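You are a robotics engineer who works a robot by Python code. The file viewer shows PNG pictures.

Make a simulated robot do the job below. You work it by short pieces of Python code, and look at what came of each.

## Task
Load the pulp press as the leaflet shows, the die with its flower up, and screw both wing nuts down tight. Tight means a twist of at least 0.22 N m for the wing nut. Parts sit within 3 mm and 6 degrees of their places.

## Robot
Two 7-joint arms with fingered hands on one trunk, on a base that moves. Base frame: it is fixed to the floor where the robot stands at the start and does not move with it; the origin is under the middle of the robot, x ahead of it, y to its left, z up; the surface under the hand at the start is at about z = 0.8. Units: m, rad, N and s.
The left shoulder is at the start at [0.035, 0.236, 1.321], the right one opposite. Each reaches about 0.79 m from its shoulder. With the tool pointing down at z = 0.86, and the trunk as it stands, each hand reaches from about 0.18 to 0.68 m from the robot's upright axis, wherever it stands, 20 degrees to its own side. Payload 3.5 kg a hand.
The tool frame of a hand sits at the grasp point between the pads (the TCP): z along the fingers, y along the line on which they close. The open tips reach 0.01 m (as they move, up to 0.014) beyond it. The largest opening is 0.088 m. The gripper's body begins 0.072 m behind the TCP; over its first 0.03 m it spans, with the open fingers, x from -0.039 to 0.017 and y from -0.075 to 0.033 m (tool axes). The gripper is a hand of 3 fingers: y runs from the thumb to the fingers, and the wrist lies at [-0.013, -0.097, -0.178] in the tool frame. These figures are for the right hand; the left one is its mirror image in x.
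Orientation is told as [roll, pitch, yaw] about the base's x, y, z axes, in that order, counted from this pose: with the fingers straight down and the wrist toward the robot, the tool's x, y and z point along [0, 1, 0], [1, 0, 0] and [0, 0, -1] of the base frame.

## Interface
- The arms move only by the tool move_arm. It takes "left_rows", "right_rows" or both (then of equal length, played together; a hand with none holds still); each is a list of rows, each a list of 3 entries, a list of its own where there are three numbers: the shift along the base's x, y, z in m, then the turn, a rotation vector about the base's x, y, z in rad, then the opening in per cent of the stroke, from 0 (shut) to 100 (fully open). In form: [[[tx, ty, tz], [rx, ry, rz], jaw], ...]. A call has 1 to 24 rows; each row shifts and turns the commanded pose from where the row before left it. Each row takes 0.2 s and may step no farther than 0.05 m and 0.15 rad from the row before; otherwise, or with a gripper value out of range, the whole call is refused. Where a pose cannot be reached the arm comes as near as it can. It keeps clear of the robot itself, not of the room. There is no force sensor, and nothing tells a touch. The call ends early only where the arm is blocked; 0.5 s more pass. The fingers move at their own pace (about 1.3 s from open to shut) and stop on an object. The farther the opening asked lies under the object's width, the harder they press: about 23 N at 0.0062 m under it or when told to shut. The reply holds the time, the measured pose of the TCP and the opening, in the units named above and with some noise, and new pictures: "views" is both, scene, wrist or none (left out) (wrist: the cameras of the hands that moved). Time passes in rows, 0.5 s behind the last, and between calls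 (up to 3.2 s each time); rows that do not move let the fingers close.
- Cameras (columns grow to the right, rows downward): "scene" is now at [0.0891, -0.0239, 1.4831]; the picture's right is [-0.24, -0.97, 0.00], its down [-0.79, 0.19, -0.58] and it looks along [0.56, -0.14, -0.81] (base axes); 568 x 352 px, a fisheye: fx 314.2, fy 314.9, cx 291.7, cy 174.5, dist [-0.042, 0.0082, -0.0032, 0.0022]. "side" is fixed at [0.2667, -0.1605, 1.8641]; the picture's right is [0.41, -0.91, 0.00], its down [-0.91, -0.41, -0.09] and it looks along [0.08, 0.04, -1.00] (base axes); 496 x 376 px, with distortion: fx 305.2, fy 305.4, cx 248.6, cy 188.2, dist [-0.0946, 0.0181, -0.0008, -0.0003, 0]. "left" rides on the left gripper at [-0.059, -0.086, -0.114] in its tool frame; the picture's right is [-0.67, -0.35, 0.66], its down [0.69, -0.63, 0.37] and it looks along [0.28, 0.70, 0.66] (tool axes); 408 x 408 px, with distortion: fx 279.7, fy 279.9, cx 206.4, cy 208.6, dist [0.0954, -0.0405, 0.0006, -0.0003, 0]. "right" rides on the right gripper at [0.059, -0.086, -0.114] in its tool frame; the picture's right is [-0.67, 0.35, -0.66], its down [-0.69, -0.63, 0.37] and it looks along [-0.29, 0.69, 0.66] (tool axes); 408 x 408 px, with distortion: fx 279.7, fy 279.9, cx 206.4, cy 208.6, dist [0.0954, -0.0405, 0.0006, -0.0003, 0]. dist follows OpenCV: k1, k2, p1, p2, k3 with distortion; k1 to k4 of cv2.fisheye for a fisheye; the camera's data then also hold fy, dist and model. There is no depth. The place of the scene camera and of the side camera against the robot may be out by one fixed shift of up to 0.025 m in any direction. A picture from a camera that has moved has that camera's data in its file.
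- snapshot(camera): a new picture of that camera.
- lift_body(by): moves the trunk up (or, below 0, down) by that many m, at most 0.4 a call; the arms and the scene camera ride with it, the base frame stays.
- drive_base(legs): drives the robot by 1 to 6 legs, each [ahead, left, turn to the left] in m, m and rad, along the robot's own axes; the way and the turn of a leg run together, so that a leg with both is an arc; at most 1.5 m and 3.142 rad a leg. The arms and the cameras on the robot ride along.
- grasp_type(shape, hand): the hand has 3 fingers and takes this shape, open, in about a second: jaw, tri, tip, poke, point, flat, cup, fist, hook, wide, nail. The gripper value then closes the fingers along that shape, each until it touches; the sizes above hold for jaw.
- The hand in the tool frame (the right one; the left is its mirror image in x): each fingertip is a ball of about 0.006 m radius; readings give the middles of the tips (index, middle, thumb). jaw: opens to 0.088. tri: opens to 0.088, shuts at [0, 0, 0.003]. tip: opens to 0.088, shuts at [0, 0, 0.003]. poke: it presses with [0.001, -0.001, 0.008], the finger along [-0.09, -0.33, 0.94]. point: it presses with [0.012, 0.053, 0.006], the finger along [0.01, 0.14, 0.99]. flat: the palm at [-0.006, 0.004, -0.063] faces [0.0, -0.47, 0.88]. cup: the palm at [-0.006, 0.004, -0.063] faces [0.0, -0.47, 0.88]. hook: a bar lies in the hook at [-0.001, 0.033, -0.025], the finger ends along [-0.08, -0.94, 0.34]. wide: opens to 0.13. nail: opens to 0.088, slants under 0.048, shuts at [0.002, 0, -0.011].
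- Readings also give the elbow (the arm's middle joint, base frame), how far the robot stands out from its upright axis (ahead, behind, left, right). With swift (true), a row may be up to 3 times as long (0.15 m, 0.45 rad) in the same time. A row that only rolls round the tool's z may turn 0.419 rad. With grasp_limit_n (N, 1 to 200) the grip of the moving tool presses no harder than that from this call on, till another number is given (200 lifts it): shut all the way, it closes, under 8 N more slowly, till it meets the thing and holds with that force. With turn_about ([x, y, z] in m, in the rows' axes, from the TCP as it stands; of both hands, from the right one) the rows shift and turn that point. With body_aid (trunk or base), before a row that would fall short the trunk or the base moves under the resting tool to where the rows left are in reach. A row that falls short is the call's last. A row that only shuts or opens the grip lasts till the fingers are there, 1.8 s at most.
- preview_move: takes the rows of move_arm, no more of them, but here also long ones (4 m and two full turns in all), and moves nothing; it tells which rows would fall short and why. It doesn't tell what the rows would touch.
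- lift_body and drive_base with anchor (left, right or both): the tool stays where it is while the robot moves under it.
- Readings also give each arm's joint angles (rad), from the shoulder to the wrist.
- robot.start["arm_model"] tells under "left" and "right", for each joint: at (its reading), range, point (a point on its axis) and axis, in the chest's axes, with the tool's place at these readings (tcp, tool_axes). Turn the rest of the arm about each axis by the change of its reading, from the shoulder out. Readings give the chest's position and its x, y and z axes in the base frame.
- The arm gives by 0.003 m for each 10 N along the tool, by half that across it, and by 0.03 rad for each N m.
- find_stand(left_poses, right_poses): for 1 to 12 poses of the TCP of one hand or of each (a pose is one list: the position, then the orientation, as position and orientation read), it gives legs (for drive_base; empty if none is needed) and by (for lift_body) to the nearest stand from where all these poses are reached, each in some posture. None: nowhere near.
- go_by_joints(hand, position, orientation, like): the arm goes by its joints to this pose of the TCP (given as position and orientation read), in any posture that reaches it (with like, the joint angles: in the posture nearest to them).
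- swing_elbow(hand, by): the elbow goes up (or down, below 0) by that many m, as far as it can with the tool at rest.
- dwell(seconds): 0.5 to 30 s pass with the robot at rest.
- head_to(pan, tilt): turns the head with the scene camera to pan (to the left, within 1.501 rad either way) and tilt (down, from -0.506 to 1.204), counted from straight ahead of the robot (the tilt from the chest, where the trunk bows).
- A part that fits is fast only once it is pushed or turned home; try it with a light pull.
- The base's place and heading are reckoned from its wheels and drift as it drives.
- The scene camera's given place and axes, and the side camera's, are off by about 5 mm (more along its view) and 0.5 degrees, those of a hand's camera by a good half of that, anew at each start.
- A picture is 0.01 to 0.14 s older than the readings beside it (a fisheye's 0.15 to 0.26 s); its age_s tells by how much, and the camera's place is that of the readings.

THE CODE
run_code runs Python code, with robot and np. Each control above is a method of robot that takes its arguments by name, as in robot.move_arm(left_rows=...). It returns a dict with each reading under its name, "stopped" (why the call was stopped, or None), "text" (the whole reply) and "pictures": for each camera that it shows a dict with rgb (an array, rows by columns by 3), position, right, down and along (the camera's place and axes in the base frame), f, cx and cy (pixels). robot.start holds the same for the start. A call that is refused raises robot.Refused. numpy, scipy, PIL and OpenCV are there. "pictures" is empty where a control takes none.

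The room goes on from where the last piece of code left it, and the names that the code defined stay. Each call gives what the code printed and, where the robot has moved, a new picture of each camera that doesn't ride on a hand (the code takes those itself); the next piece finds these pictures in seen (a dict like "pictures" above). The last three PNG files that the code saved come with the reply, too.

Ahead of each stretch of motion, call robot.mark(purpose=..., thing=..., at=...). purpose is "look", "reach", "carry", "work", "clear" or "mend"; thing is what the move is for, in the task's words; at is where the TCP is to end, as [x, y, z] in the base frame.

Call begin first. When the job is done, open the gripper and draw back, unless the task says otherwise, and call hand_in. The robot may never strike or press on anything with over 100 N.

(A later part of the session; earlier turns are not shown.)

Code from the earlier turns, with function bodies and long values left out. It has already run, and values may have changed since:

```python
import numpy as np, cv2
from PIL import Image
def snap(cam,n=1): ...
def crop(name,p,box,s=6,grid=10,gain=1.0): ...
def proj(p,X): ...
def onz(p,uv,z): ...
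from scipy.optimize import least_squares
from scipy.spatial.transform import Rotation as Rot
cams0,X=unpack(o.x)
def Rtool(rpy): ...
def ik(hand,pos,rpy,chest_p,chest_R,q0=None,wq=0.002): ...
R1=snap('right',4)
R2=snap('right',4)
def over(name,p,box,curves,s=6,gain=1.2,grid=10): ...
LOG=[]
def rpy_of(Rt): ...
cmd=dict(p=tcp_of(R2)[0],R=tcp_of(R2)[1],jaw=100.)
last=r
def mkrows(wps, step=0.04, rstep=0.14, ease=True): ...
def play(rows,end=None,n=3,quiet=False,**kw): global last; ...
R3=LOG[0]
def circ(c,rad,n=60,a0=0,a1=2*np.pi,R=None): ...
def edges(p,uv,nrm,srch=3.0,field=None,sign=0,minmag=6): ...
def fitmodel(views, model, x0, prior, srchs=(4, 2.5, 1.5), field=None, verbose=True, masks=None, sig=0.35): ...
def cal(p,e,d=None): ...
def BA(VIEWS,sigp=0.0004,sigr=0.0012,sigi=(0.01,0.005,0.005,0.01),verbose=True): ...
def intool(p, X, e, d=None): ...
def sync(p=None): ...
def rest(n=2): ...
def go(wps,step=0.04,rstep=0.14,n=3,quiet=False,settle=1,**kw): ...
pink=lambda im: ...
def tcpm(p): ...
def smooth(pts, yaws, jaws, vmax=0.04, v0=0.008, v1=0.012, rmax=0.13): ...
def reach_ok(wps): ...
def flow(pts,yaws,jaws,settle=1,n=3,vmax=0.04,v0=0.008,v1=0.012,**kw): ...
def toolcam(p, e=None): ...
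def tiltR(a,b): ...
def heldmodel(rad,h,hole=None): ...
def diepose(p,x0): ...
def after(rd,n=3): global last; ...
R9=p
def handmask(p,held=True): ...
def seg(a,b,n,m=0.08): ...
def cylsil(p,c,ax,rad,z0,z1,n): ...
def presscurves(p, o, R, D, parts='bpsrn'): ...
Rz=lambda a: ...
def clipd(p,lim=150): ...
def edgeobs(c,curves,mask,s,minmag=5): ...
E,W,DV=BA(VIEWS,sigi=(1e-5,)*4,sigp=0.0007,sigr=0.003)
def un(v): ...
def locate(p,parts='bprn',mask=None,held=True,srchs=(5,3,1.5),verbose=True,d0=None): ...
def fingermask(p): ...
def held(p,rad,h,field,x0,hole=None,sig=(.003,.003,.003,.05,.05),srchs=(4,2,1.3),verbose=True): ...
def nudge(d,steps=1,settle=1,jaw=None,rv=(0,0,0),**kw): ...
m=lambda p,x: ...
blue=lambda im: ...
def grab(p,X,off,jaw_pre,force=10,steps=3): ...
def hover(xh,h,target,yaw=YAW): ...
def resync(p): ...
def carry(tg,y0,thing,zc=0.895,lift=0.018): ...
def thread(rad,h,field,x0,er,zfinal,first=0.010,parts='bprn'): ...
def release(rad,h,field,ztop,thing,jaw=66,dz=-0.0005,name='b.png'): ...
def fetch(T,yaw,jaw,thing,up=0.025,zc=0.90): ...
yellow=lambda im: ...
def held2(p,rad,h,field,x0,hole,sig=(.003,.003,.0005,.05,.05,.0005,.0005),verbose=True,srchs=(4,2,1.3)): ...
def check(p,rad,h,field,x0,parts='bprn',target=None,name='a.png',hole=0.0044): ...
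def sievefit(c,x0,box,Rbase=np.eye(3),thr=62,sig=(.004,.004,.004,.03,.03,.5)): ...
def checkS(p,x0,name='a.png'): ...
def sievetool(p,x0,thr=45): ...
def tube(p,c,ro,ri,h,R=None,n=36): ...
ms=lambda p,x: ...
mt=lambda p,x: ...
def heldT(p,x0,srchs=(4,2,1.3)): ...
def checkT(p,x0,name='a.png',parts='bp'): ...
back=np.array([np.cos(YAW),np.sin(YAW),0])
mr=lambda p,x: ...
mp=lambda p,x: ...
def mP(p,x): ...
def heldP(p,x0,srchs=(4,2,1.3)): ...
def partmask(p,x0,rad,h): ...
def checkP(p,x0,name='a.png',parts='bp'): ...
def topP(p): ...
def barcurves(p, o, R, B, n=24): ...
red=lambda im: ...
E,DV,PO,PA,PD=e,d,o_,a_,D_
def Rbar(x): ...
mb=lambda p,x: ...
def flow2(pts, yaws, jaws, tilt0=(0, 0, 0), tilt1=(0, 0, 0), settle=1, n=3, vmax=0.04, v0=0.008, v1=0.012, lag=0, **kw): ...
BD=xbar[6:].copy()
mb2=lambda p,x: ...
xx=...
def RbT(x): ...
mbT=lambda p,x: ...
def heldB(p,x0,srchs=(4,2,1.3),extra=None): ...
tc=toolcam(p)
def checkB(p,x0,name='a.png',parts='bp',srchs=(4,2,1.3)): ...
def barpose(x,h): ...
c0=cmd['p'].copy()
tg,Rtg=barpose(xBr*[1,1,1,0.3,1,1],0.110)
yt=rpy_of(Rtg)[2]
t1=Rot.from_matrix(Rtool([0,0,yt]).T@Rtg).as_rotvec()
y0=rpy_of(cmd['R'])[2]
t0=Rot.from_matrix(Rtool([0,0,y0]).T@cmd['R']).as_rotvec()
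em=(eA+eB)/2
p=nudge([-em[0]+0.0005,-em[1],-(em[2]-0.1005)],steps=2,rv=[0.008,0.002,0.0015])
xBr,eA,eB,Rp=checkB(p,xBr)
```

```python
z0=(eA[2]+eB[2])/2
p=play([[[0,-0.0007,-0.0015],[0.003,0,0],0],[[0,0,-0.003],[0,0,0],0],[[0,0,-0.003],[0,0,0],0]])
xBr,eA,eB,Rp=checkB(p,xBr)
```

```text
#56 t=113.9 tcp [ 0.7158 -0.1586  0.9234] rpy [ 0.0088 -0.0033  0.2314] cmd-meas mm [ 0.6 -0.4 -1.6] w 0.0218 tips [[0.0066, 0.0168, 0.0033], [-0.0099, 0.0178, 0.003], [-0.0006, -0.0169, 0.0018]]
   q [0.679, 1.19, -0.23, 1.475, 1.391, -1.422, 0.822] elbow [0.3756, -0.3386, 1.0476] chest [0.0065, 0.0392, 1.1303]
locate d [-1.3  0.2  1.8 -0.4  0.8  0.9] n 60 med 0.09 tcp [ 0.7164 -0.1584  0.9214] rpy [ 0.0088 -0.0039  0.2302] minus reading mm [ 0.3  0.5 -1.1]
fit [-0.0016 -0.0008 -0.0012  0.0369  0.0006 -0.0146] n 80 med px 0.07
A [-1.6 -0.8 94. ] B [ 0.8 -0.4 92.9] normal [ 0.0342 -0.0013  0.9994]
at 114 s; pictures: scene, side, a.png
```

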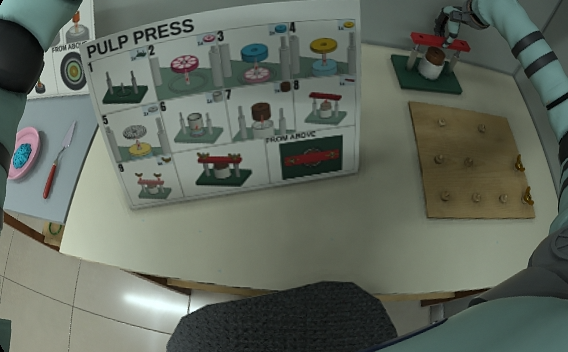

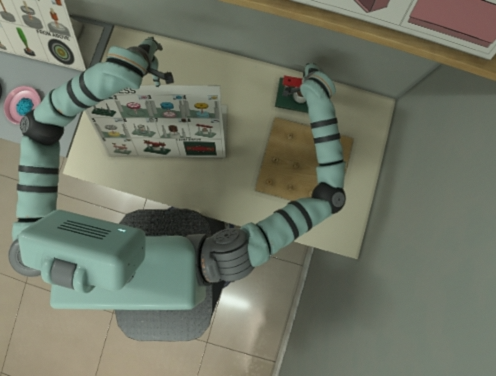

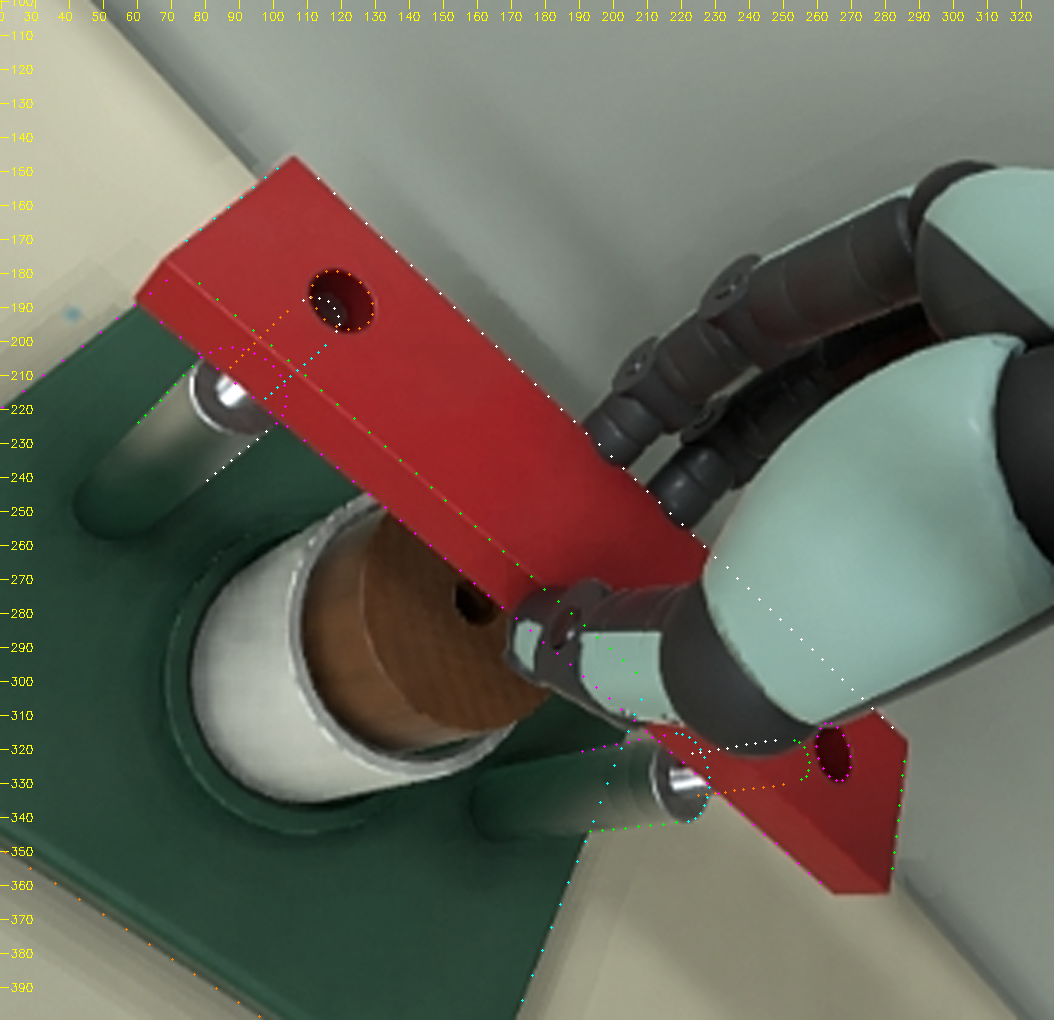

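```python
z0=(eA[2]+eB[2])/2
p=play([[[0.0004,0.0005,-0.002],[0,-0.02,-0.017],0],[[0,0,-0.005],[0,0,0],0],[[0,0,-0.005],[0,0,0],0]],grasp_limit_n=12)
xBr,eA,eB,Rp=checkB(p,xBr,'b.png')
z1=(eA[2]+eB[2])/2
if abs(z0-z1-0.012)<0.0025 and np.hypot(*Rp[:2,2])<0.05:
    em=(eA+eB)/2; dz=z1-0.068
    p=play([[[float(-em[0]/2),float(-em[1]/2),float(-dz*0.4)],[0,0,0],0],[[0,0,float(-dz*0.35)],[0,0,0],0],[[0,0,float(-dz*0.25)],[0,0,0],0]])
    xBr,eA,eB,Rp=checkB(p,xBr)
```

```text
#57 t=115.0 tcp [ 0.7168 -0.1579  0.9107] rpy [-0.0009 -0.0261  0.2133] cmd-meas mm [-0.  -0.6 -0.9] w 0.0223 tips [[0.0059, 0.017, 0.0032], [-0.0099, 0.0178, 0.003], [-0.0007, -0.0179, 0.0016]]
   q [0.648, 1.166, -0.215, 1.492, 1.323, -1.396, 0.841] elbow [0.3736, -0.3363, 1.0361] chest [0.0059, 0.0401, 1.1293]
locate d [-1.   0.2  0.9  0.9 -0.1  1.3] n 48 med 0.11 tcp [ 0.717  -0.1575  0.9094] rpy [ 0.0004 -0.027   0.213 ] minus reading mm [-0.   0.9 -0.9]
fit [-0.0015 -0.0011 -0.0007  0.0119 -0.0071 -0.0129] n 73 med px 0.04
A [ 0.2  0.3 80.5] B [ 0.6  0.3 81.2] normal [-0.0162  0.0035  0.9999]
#58 t=115.9 tcp [ 0.7161 -0.1583  0.8967] rpy [ 0.0011 -0.0261  0.2145] cmd-meas mm [ 0.5 -0.4  0.2] w 0.023 tips [[0.0059, 0.017, 0.0032], [-0.0099, 0.0178, 0.003], [-0.0007, -0.0179, 0.0016]]
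   q [0.63, 1.15, -0.22, 1.487, 1.297, -1.365, 0.829] elbow [0.3702, -0.3351, 1.0305] chest [0.0059, 0.0401, 1.1293]
locate d [-0.6 -0.6  0.6  0.9 -0.4 -0.1] n 34 med 0.04 tcp [ 0.7166 -0.1574  0.8962] rpy [ 0.0016 -0.0264  0.2153] minus reading mm [ 0.5  0.6 -0.7]
fit [-0.0017 -0.0008 -0.0006  0.0122 -0.0016 -0.0093] n 73 med px 0.05
A [ 0.2  0.4 67.7] B [ 0.4  0.3 67.7] normal [-0.0138 -0.0029  0.9999]
at 116 s; pictures: scene, side, b.png, a.png
```

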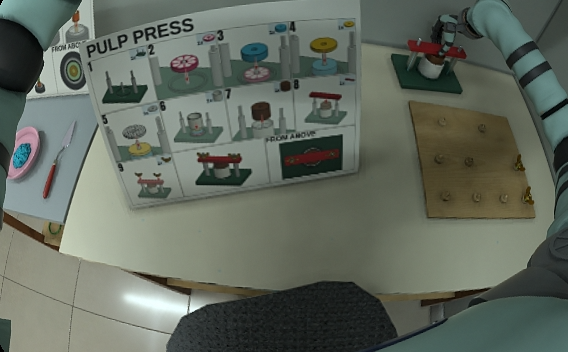

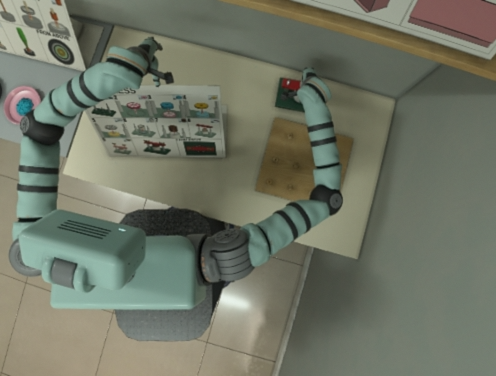

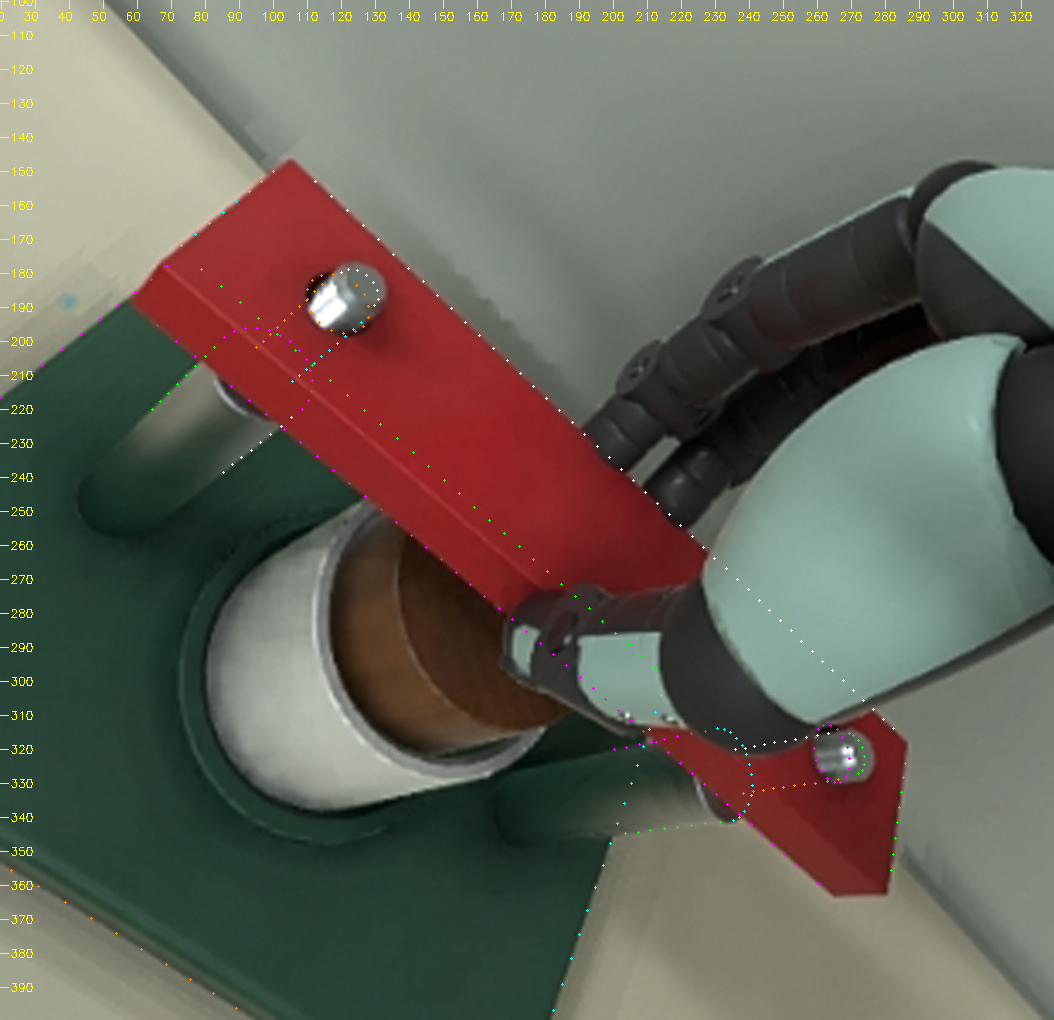

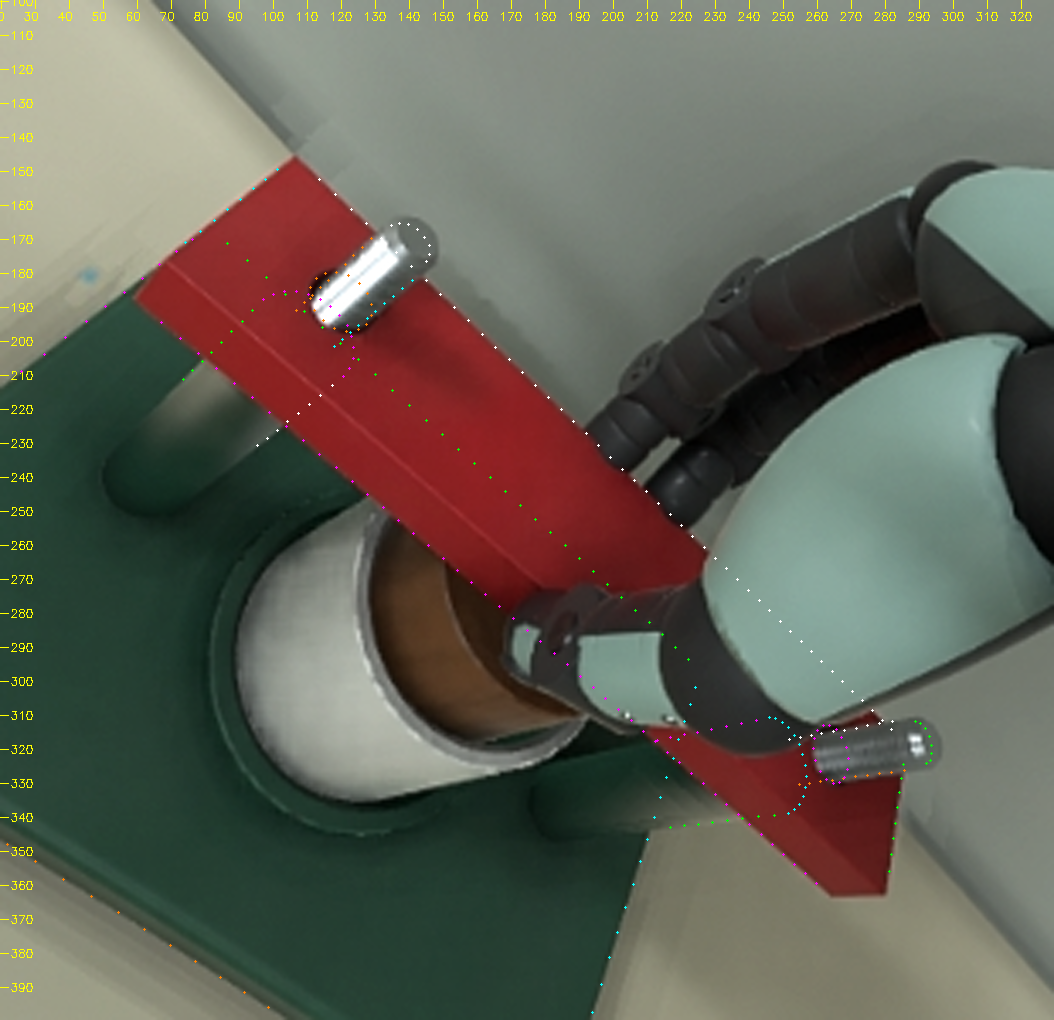

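```python
robot.mark(purpose='clear',thing='bar',at=list(map(float,cmd['p']+[0,0,0.02])))
p=play([[[0,0,-0.0012],[0,0,0],0],[[0,0,0],[0,0,0],48]])
xBr,eA,eB,Rp=checkB(p,xBr,'c.png'); pBar=p
ims=[]
for i,q in [(1,R2),(2,R3),(0,R1)]:
    c=cal(q,E,DV[i])
    for k in ['nut1','nut2']:
        u=proj(c,W[k])
        if 0<u[0]<408 and 0<u[1]<408 and not (i==2 and k=='nut1'):
            ims.append(over('a.png',c,(u[0]-28,u[1]-30,u[0]+28,u[1]+30),[circ(W[k],0.009,30),circ(W[k]-[0,0,0.01],0.009,30)],7,1.6))
H=max(i.shape[0] for i in ims); ims=[np.pad(i,((0,H-i.shape[0]),(0,4),(0,0))) for i in ims]
Image.fromarray(np.hstack(ims[:3])).save('a.png')
for j,q in enumerate(LOG):
    c=cal(q,E)
    for k in ['nut1','nut2']:
        u=proj(c,W[k]); 
        if (W[k]-c['position'])@c['along']>0.08 and 5<u[0]<403 and 5<u[1]<403 and not handmask(q)[int(u[1]),int(u[0])]: print(j,k,u)
S3=snap('scene',8); crop('b.png',S3,(500,145,545,215),14,gain=1.8);
```

```text
#59 t=117.4 tcp [ 0.7165 -0.1573  0.896 ] rpy [ 0.0002 -0.0268  0.2159] cmd-meas mm [ 0.1 -1.4 -0.2] w 0.0411 tips [[0.0047, 0.027, 0.0032], [-0.0085, 0.0271, 0.0027], [0.0002, -0.0284, 0.003]]
   q [0.632, 1.147, -0.222, 1.484, 1.293, -1.363, 0.827] elbow [0.3724, -0.332, 1.0298] chest [0.0057, 0.0402, 1.1293]
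locate d [-0.6 -0.   0.8  0.1 -0.   0.7] n 33 med 0.03 tcp [ 0.7168 -0.157   0.8951] rpy [ 0.0008 -0.027   0.2154] minus reading mm [ 0.2  0.4 -0.9]
fit [-0.002  -0.0009 -0.0017  0.0345  0.0006 -0.0111] n 84 med px 0.04
A [-0.   0.3 67.7] B [ 0.4  0.3 67.5] normal [0.0075 0.0004 1.    ]
0 nut2 [250.8468 385.3368]
27 nut1 [278.6371 384.5484]
28 nut1 [318.8227 383.8861]
29 nut1 [296.244  380.9333]
30 nut1 [311.7619 385.6634]
31 nut1 [322.4963 384.8625]
32 nut1 [297.7354 386.2466]
at 117 s; pictures: scene, side, c.png, a.png, b.png
```

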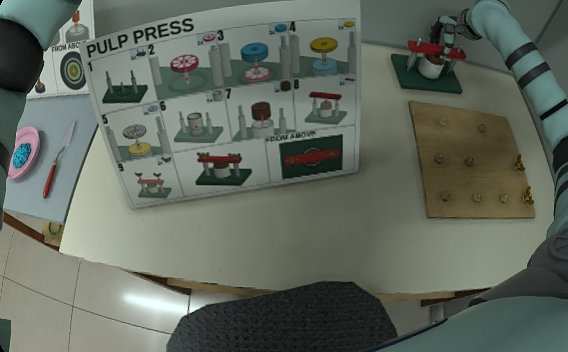

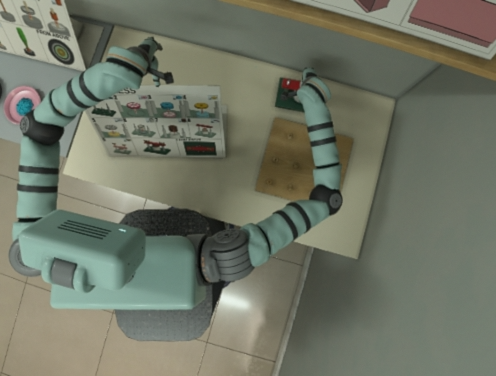

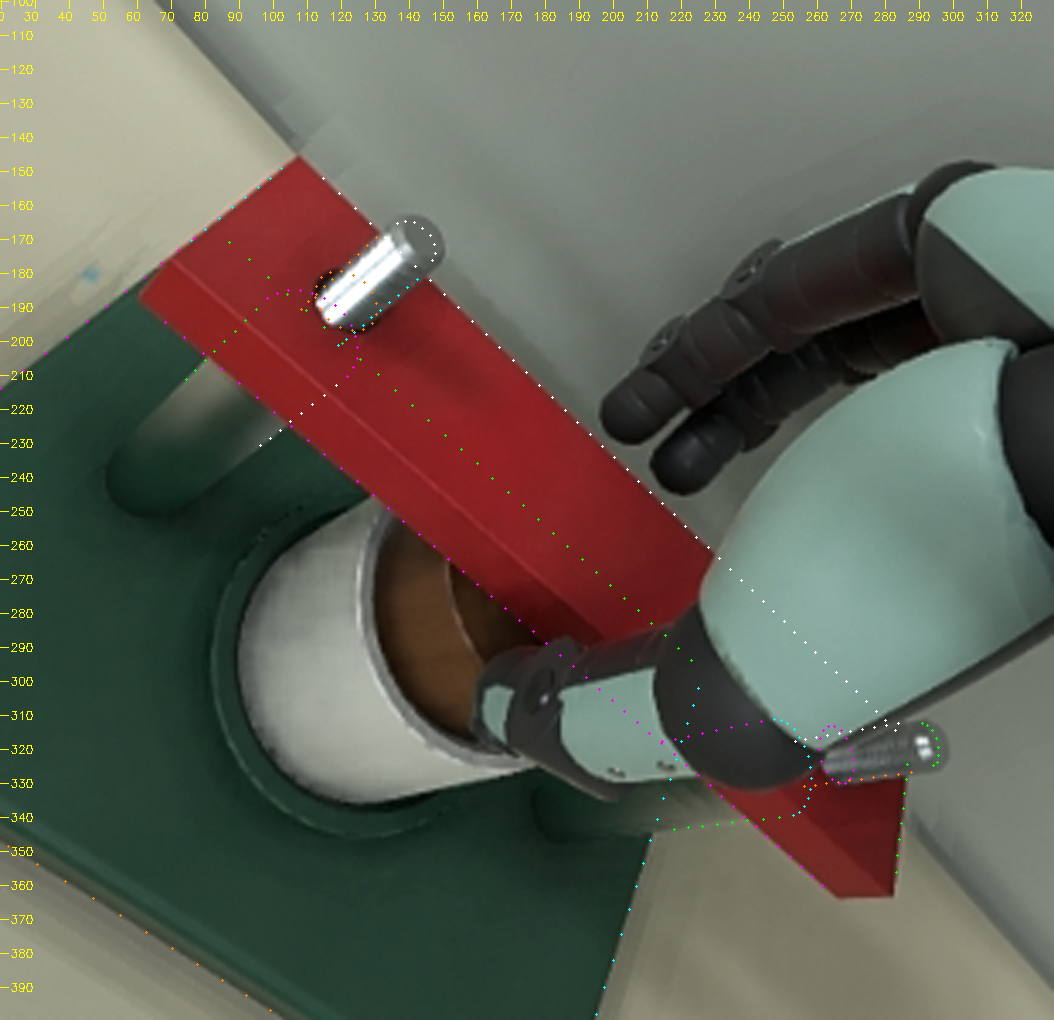

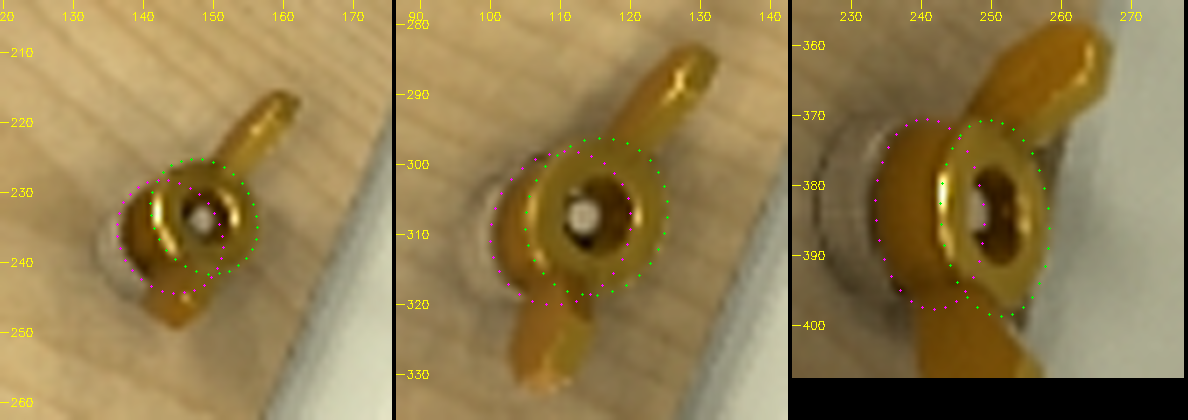

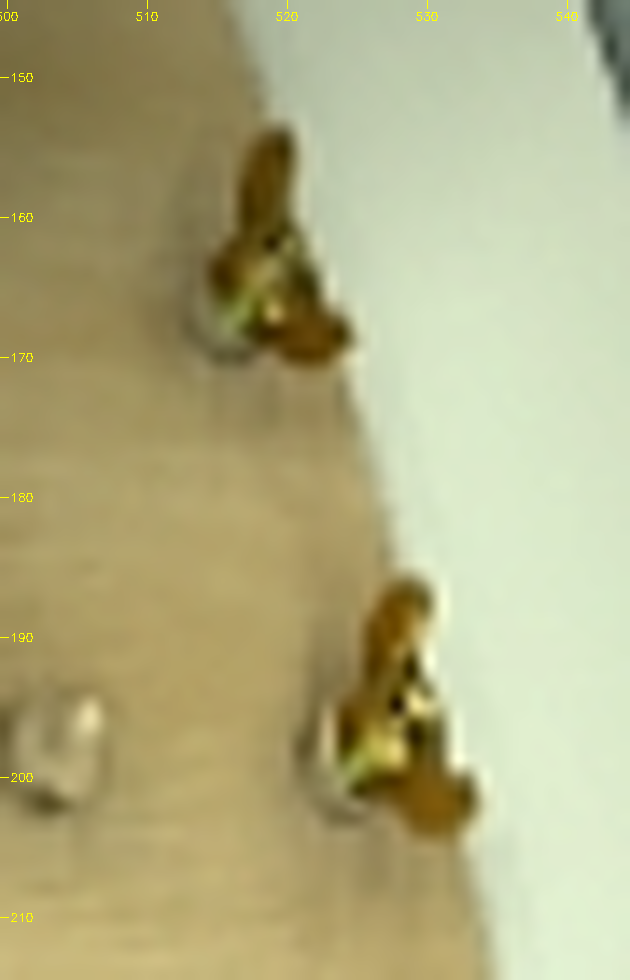

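```python
# wing plane: direction from the wing ends
c2=cal(R2,E,DV[1]); c3=cal(R3,E,DV[2]); c27=cal(LOG[27],E)
for z in (0.838,0.842):
    for k,a,b in [('nut1',(160.8,215.8),(145,247)),('nut2',(130.5,284),(107.5,330.5))]:
        A_,B_=onz(c2,[a,b],z); print(z,k,A_-W[k],B_-W[k],np.arctan2(*(A_-B_)[1::-1]),np.linalg.norm(A_-B_))
def planeview(c,o,e1,e2,a0,a1,b0,b1,res=0.0001,gain=1.6):
    aa=np.arange(a0,a1,res); bb=np.arange(b1,b0,-res); A_,B_=np.meshgrid(aa,bb)
    uv=proj(c,o+np.outer(A_.ravel(),e1)+np.outer(B_.ravel(),e2)).reshape(A_.shape+(2,)).astype(np.float32)
    im=np.clip(cv2.remap(c['rgb'],uv[...,0],uv[...,1],cv2.INTER_CUBIC)*gain,0,255).astype(np.uint8)
    for a in np.arange(np.ceil(a0/0.005)*0.005,a1,0.005):
        for b in np.arange(np.ceil(b0/0.005)*0.005,b1,0.005): cv2.circle(im,(int((a-a0)/res),int((b1-b)/res)),2 if abs(a)+abs(b)>1e-6 else 4,(0,255,255),-1)
    return im
th=0.16; e1=np.array([np.cos(th),np.sin(th),0]); ez=np.array([0,0,1.])
ims=[planeview(c3,W['nut2'],e1,ez,-0.027,0.027,-0.02,0.02),planeview(c27,W['nut1'],e1,ez,-0.027,0.027,-0.02,0.02)]
Image.fromarray(np.hstack(ims)).save('a.png')
crop('b.png',LOG[27],(235,345,330,408),10,gain=1.6);
```

```text
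0.838 nut1 [0.022  0.0019 0.0072] [-0.0196 -0.0027  0.0072] 0.10822086300437843 0.0419109769233101
0.838 nut2 [0.0205 0.0021 0.0073] [-0.0198 -0.0025  0.0073] 0.11322554385568011 0.040532183700017654
0.842 nut1 [0.0189 0.0029 0.0112] [-0.0221 -0.0015  0.0112] 0.10822086300437811 0.04120465158219617
0.842 nut2 [0.0187 0.0033 0.0113] [-0.0209 -0.0012  0.0113] 0.11322554385567943 0.03984909514948373
at 117 s; pictures: a.png, b.png
```

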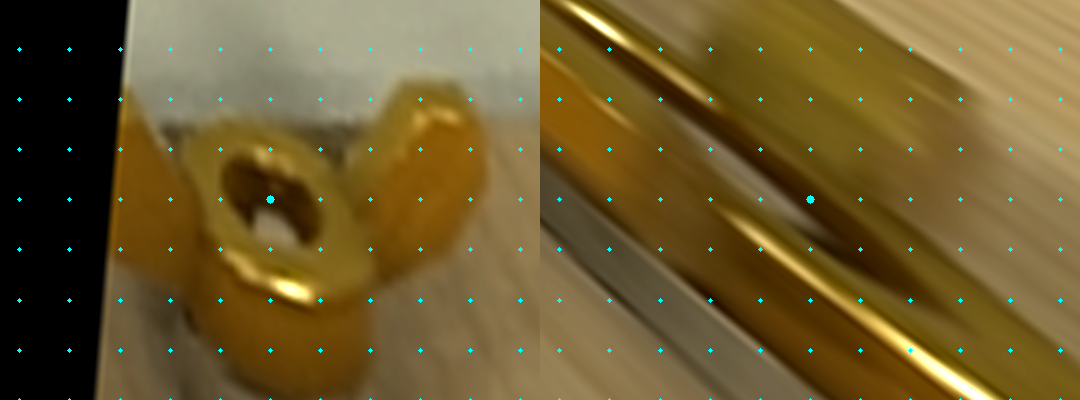

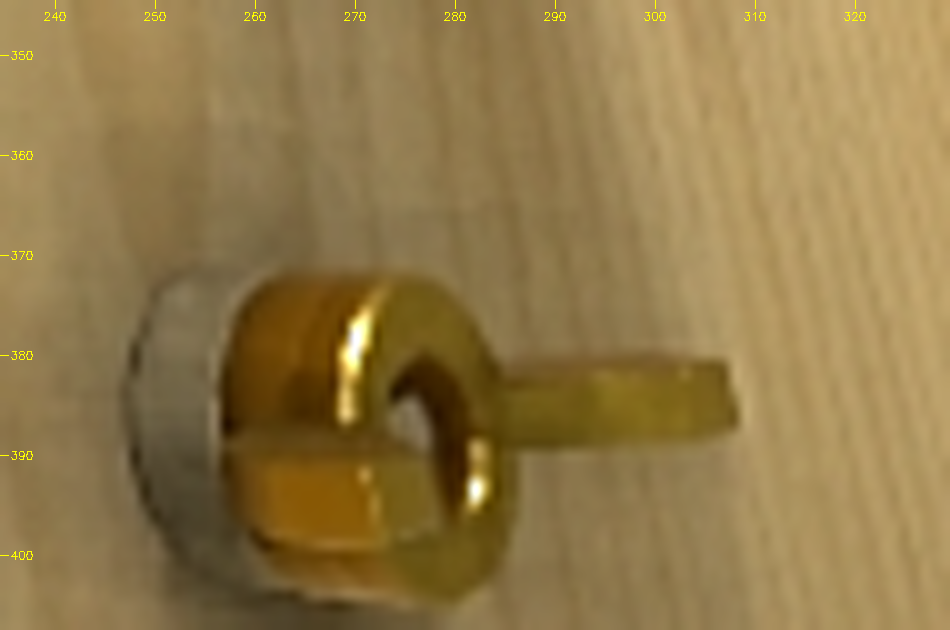

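```python
wl=onz(c2,[(260.5,149),(243,238),(222,336),(208.5,405)],0.8017); print('right wall',wl)
c9=cal(R9,E,DV[6]); print('back wall',onz(c9,[(27,1),(120,110),(200,204),(296,310),(333,355)],0.8017))
Dc=cams0['D']; sh=np.array([0.5208,-0.2952,0])-np.array([0.526,-0.288,0])
for z in (0.98,1.02,1.06): print(z,onz(Dc,(378,157),z)+sh, onz(Dc,(361,142),z)+sh)
resync(pBar)
for k in ['nut1','nut2']:
    for y in [-1.46,1.68]:
        print(k,y); N=W[k]
        rows,_=mkrows([(cmd['p']+[0,0,0.03],None,40),((0.6,-0.27,0.92),y/2,40),(N+[0,0,0.04],y,40),(N-[0,0,0.002],y,40)],0.05,0.15)
        print(len(rows),robot.preview_move(right_rows=rows[:24])['text'].split('\n')[0][:200])
cR=np.array(last['chest axes']).T; cp=np.array(last['chest position'])
SA=PO+Rz(PA)[:,1]*PD['s']; SB=PO-Rz(PA)[:,1]*PD['s']; print(SA,SB)
for nm,pos in [('nut1',W['nut1']),('nut2',W['nut2']),('A',SA+[0,0,0.1]),('B',SB+[0,0,0.1])]:
    q0=np.array([0.2,1.0,0.1,1.8,1.3,-1.5,0.8])
    for y in ([0.2,-0.4,-1.0,-1.46] if nm[0]=='n' else [1.5,1.2,0.9,0.2,-0.5,-1.0,-1.4]):
        q,er_,el=ik('right',pos,[0,0,y],cp,cR,q0=q0); q0=q; print(nm,y,np.round(q,2),round(er_,4),np.round(el,2))
```

```text
right wall [[ 0.8536 -0.4872  0.8017]
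 [ 0.622  -0.5198  0.8017]
 [ 0.4724 -0.5368  0.8017]
 [ 0.4047 -0.5458  0.8017]]
back wall [[ 0.7741  0.1058  0.8017]
 [ 0.7898 -0.028   0.8017]
 [ 0.807  -0.1748  0.8017]
 [ 0.8418 -0.3881  0.8017]
 [ 0.8514 -0.4841  0.8017]]
0.98 [ 0.5616 -0.4447  0.98  ] [ 0.5823 -0.3806  0.98  ]
1.02 [ 0.5473 -0.4321  1.02  ] [ 0.567  -0.3709  1.02  ]
1.06 [ 0.533  -0.4195  1.06  ] [ 0.5518 -0.3611  1.06  ]
nut1 -1.46
14 every row is in reach
nut1 1.68
13 every row is in reach
nut2 -1.46
14 every row is in reach
nut2 1.68
13 every row is in reach
[ 0.7037 -0.105   0.8172] [ 0.7284 -0.2141  0.8172]
nut1 0.2 [-0.4   0.76  0.78  1.91  1.47 -1.41  0.27] 0.0 [ 0.12 -0.41  0.95]
nut1 -0.4 [-0.26  0.61  0.74  2.07  1.05 -1.73  1.02] 0.0 [ 0.13 -0.37  0.91]
nut1 -1.0 [ 0.06  0.39  0.77  2.08  0.73 -2.25  1.53] 0.0 [ 0.19 -0.28  0.85]
nut1 -1.46 [ 0.31  0.28  0.84  1.98  0.45 -2.49  1.83] 0.0 [ 0.24 -0.22  0.85]
nut2 0.2 [-0.57  0.57  0.91  2.08  1.54 -1.43  0.17] 0.0 [ 0.04 -0.39  0.95]
nut2 -0.4 [-0.42  0.42  0.88  2.26  1.1  -1.71  0.89] 0.0 [ 0.06 -0.35  0.9 ]
nut2 -1.0 [-0.09  0.23  0.9   2.3   0.78 -2.24  1.41] 0.0 [ 0.13 -0.27  0.84]
nut2 -1.46 [ 0.18  0.14  0.96  2.23  0.48 -2.49  1.7 ] 0.0 [ 0.19 -0.21  0.83]
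A 1.5 [ 1.02  0.81  0.16  0.84  1.87 -2.14 -0.5 ] 0.0001 [ 0.43 -0.22  1.03]
A 1.2 [ 0.88  0.8   0.19  1.09  1.73 -1.96 -0.24] 0.0 [ 0.41 -0.24  1.  ]
A 0.9 [ 0.78  0.78  0.2   1.28  1.54 -1.84  0.05] 0.0 [ 0.4  -0.25  0.98]
A 0.2 [ 0.73  0.67  0.2   1.54  1.06 -1.9   0.81] 0.0 [ 0.38 -0.23  0.95]
A -0.5 [ 0.85  0.45  0.23  1.5   0.62 -2.22  1.47] 0.0 [ 0.39 -0.16  0.94]
A -1.0 [ 1.    0.32  0.32  1.29  0.34 -2.41  1.91] 0.0 [ 0.4  -0.1   0.96]
A -1.4 [ 1.16  0.26  0.48  1.03  0.16 -2.52  2.3 ] 0.0 [ 0.41 -0.07  0.99]
B 1.5 [ 1.28  0.96  0.32  0.2   1.54 -2.07 -1.  ] 0.0088 [ 0.45 -0.23  1.11]
B 1.2 [ 1.02  0.91  0.39  0.65  1.62 -2.05 -0.58] 0.0001 [ 0.43 -0.25  1.05]
B 0.9 [ 0.85  0.86  0.43  0.96  1.53 -1.93 -0.26] 0.0 [ 0.41 -0.26  1.01]
B 0.2 [ 0.72  0.73  0.45  1.34  1.06 -1.83  0.47] 0.0 [ 0.38 -0.25  0.96]
B -0.5 [ 0.8   0.58  0.43  1.39  0.58 -2.02  1.16] 0.0 [ 0.39 -0.2   0.95]
B -1.0 [ 0.95  0.49  0.46  1.22  0.28 -2.18  1.63] 0.0 [ 0.41 -0.16  0.97]
B -1.4 [ 1.11  0.46  0.54  0.96  0.1  -2.29  2.03] 0.0 [ 0.43 -0.13  1.  ]
at 117 s; pictures: scene, side
```

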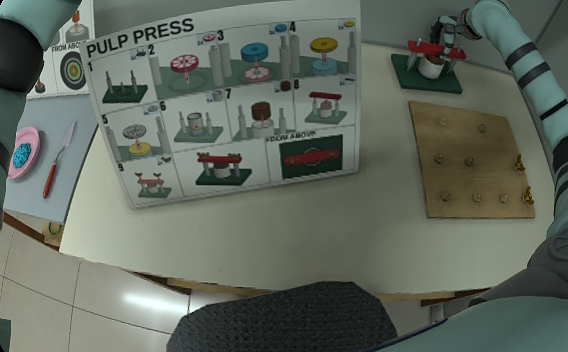

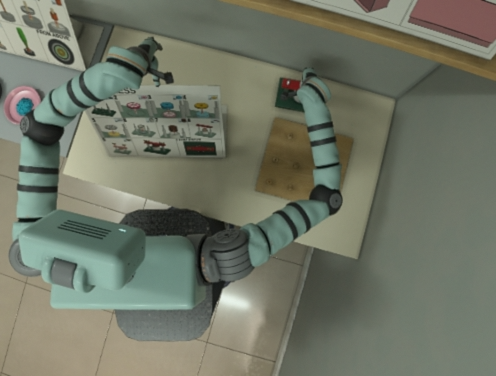

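```python
N=W['nut1']; c0=cmd['p'].copy(); y0=rpy_of(cmd['R'])[2]; t0=Rot.from_matrix(Rtool([0,0,y0]).T@cmd['R']).as_rotvec()
T=N+[0,0.010,0.028]; YN=1.62; TN=np.array([0.10,0,0])
robot.mark(purpose='reach',thing='wing nut',at=list(map(float,T)))
p=flow2([c0+[0,0,0.017],c0-0.035*back+[0,0,0.024],(0.62,-0.21,0.91),(0.53,-0.32,0.885),T+[0.001,0.008,0.006],T],[y0,y0,0.5,1.3,YN,YN],[48,48,46,42,40,40],tilt0=t0,tilt1=TN,v0=0.01,v1=0.008,lag=2)
c=cal(p,E)
WP=np.array([(0.0085,0.001),(0.013,0.010),(0.0185,0.0105),(0.0205,0.007),(0.0205,0.002),(0.017,-0.004),(0.009,-0.008)])
def nutwire(o,R):
    out=[circ(o,0.0088,30,R=R),circ(o,0.004,16,R=R),circ(o-R[:,2]*0.0105,0.009,30,R=R)]
    for sg in (1,-1):
        for f in (1,-1):
            out.append(np.concatenate([seg(o+R@[sg*a[0],f*0.0022,a[1]],o+R@[sg*b[0],f*0.0022,b[1]],4,0.1) for a,b in zip(WP[:-1],WP[1:])]))
    return out
u=proj(c,N); over('a.png',c,(u[0]-50,u[1]-55,u[0]+70,u[1]+55),nutwire(N,Rz(0.11)),8,1.5)
Dn=snap('side',4); crop('b.png',Dn,(300,130,420,290),6,gain=1.3);
```

```text
#60 t=121.0 tcp [ 0.4923 -0.3721  0.8564] rpy [0.0014 0.0947 1.6178] cmd-meas mm [1.6 0.4 2.4] w 0.0351 tips [[0.005, 0.0243, 0.0031], [-0.0096, 0.0234, 0.0029], [0.0, -0.0243, 0.0035]]
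   q [-0.276, 1.218, 0.538, 1.459, 2.454, -1.958, -0.885] elbow [0.218, -0.4414, 1.0379] chest [0.0054, 0.0378, 1.1291]
at 121 s; pictures: scene, side, a.png, b.png
```

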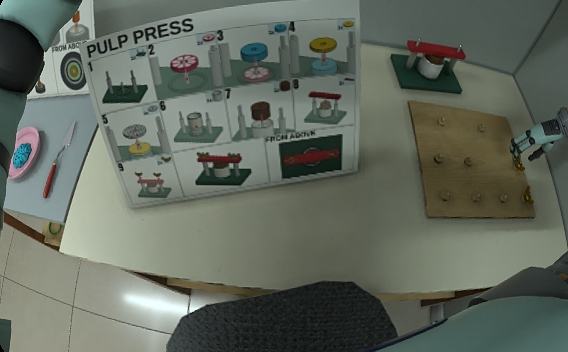

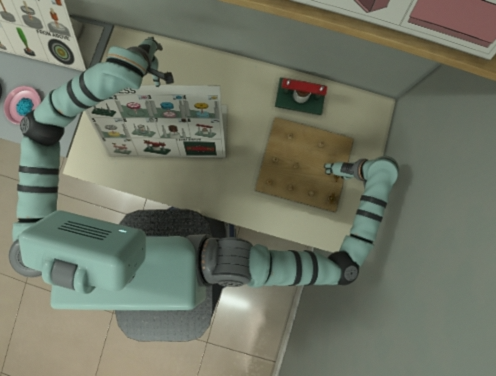

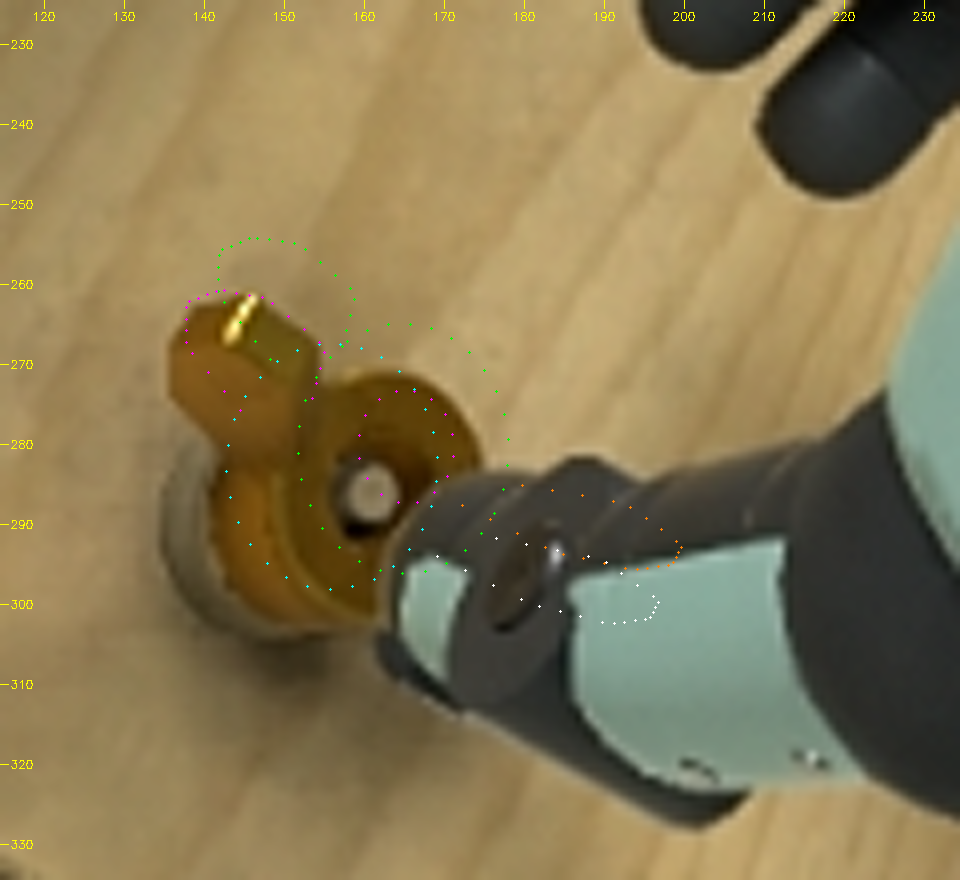

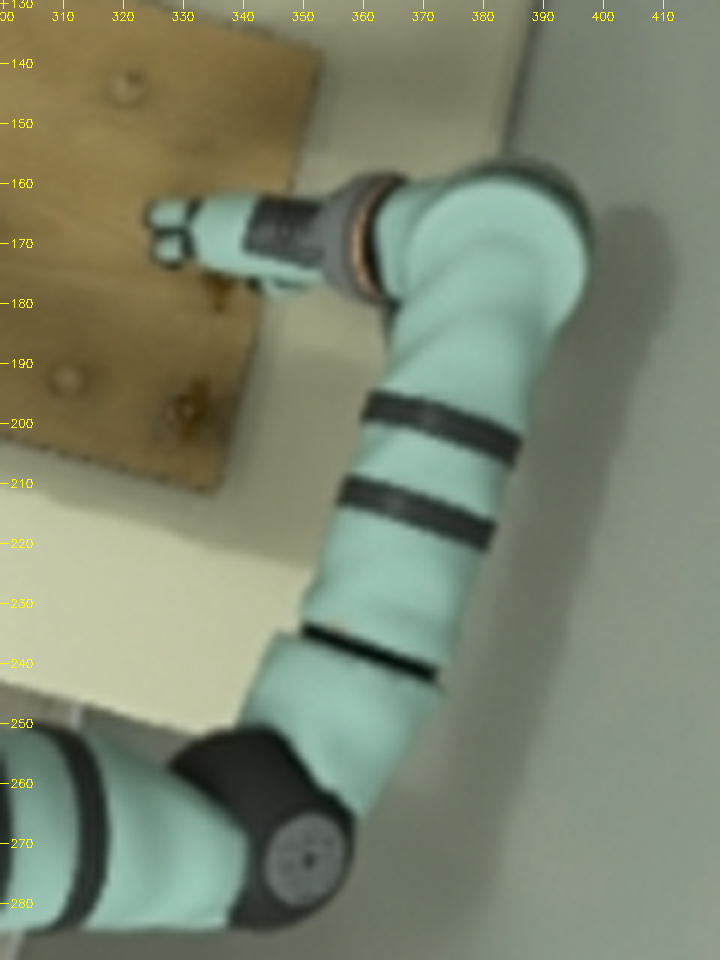

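```python
print([onz(Dc,(398.5,168),z)+sh for z in (1.0,1.04,1.08)])
NS=np.r_[0.009,0.0102,0.0022,WP.ravel()]
def nutparts(S):
    r,h,t=S[:3]; wp=S[3:].reshape(-1,2); a=np.linspace(0,2*np.pi,40,endpoint=False); cs=np.c_[np.cos(a),np.sin(a)]
    hub=np.r_[np.c_[cs*(r-0.0006),0*a],np.c_[cs*r,0*a-0.0006],np.c_[cs*r,0*a-h+0.0006],np.c_[cs*(r-0.0006),0*a-h]]
    return [hub]+[np.array([[sg*x,f*t,z] for x,z in wp for f in(1,-1)]) for sg in (1,-1)]
def nutsil(c,o,R,S,step=1.5):
    parts=nutparts(S); U=[proj(c,o+P_@R.T).astype(np.float32) for P_ in parts]; H=[cv2.convexHull(u,returnPoints=False).ravel() for u in U]; idx=[]; nr=[]; off=np.cumsum([0]+[len(P_) for P_ in parts])
    for k,(u,h) in enumerate(zip(U,H)):
        cen=u[h].mean(0); acc=0
        for i,j in zip(h,np.roll(h,-1)):
            dv=u[j]-u[i]; L=np.linalg.norm(dv)
            if L<1e-6: continue
            n=np.array([dv[1],-dv[0]])/L; n=n*np.sign(n@(u[i]-cen))
            while acc<L:
                f=acc/L; acc+=step; q=u[i]+f*dv
                if all(cv2.pointPolygonTest(U[m_][H[m_]],(float(q[0]),float(q[1])),True)<-1.0 for m_ in range(3) if m_!=k): idx.append((off[k]+i,off[k]+j,f)); nr.append(n)
            acc-=L
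    return np.array(idx),np.array(nr)
def silpts(idx,o,R,S):
    V=np.concatenate(nutparts(S)); f=idx[:,2:]; return o+(V[idx[:,0].astype(int)]*(1-f)+V[idx[:,1].astype(int)]*f)@R.T
brass=lambda im:120*(im[...,1]-im[...,2])/(im[...,1]+im[...,2]+12)
def nutobs(c,o,R,S,s,mask,field=brass):
    idx,nr=nutsil(c,o,R,S); uv=proj(c,silpts(idx,o,R,S)); e=edges(c,uv,nr,s,field,sign=-1,minmag=6); ok=~np.isnan(e[:,0])
    if mask is not None: ii=np.clip(np.round(uv).astype(int),0,407); ok&=~mask[ii[:,1],ii[:,0]]
    return idx[ok],nr[ok],e[ok]
def thumbmask(p,box=None):
    # dark grey or teal pixels near the fingers
    im=p['rgb'].astype(float); g=(abs(im[...,0]-im[...,1])<14)&(abs(im[...,1]-im[...,2])<14)&(im.mean(2)<85); t=(im[...,1]>im[...,0]+12)&(im[...,2]>im[...,0]+4)&(im[...,1]>85)
    mk=cv2.morphologyEx(((g|t)&handmask(p,False)).astype(np.uint8),cv2.MORPH_OPEN,np.ones((3,3),np.uint8)); mk=cv2.morphologyEx(mk,cv2.MORPH_CLOSE,np.ones((5,5),np.uint8)); return mk.astype(bool)
pN0=p; cN=cal(p,E)
vs=[(c2,W['nut1'],None),(c2,W['nut2'],None),(c3,W['nut2'],None),(c27,onz(c27,(277,387),0.8307),None),(cN,onz(cN,(162.3,286),0.8307),cv2.dilate(thumbmask(p).astype(np.uint8),np.ones((5,5),np.uint8)).astype(bool))]
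v=np.r_[np.concatenate([np.r_[o,0.11] for _,o,_ in vs]),NS]*1e3; v0=v.copy(); nn=4*len(vs)
for s in (3,2,1.3):
    ob=[nutobs(c,v[4*i:4*i+3]*1e-3,Rz(v[4*i+3]*1e-3),v[nn:]*1e-3,s,mk) for i,(c,_,mk) in enumerate(vs)]
    def res(v):
        r=[((proj(c,silpts(idx,v[4*i:4*i+3]*1e-3,Rz(v[4*i+3]*1e-3),v[nn:]*1e-3))-e)*nr).sum(1)/0.4 for i,((c,_,_),(idx,nr,e)) in enumerate(zip(vs,ob))]
        return np.concatenate(r+[((v-v0)[:nn].reshape(-1,4)/[2,2,0.5,30]).ravel(),(v-v0)[nn:]/1.0])
    v=least_squares(res,v,loss='cauchy').x
NS=v[nn:]*1e-3; print(v[:nn].reshape(-1,4)); print(v[nn:nn+3],v[nn+3:].reshape(-1,2))
def nutshow(c,o,R,s=6,gain=1.6,half=32,name='a.png'):
    u=proj(c,o); idx,nr=nutsil(c,o,R,NS); return over(name,c,(u[0]-half,u[1]-half,u[0]+half,u[1]+half),[silpts(idx,o,R,NS),circ(o,0.0042,16,R=R)],s,gain)
def tile(name,ims,ncol=3):
    H=max(i.shape[0] for i in ims);Wd=max(i.shape[1] for i in ims); ims=[np.pad(i,((0,H-i.shape[0]+3),(0,Wd-i.shape[1]+3),(0,0))) for i in ims]
    while len(ims)%ncol: ims.append(np.zeros_like(ims[0]))
    Image.fromarray(np.vstack([np.hstack(ims[i:i+ncol]) for i in range(0,len(ims),ncol)])).save(name)
tile('a.png',[nutshow(c,v[4*i:4*i+3]*1e-3,Rz(v[4*i+3]*1e-3)) for i,(c,_,_) in enumerate(vs)])
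xN=v[nn-4:nn]*1e-3
```

```text
[array([ 0.5499, -0.5068,  1.    ]), array([ 0.5359, -0.491 ,  1.04  ]), array([ 0.5218, -0.4752,  1.08  ])]
[[ 494.7542 -382.2837  830.8011  130.9044]
 [ 416.4018 -394.4941  830.7282  134.8354]
 [ 415.8679 -394.1625  830.7705  155.7772]
 [ 493.8349 -383.6089  830.5508  131.8535]
 [ 494.6985 -385.102   830.9198  149.7246]]
[ 8.3469 11.9321  1.6785] [[ 8.9108  1.1262]
 [13.8821  9.6911]
 [18.9126  9.7551]
 [20.0493  8.6664]
 [20.3508  2.4144]
 [16.7242 -3.615 ]
 [ 8.8963 -7.6074]]
at 121 s; pictures: a.png
```

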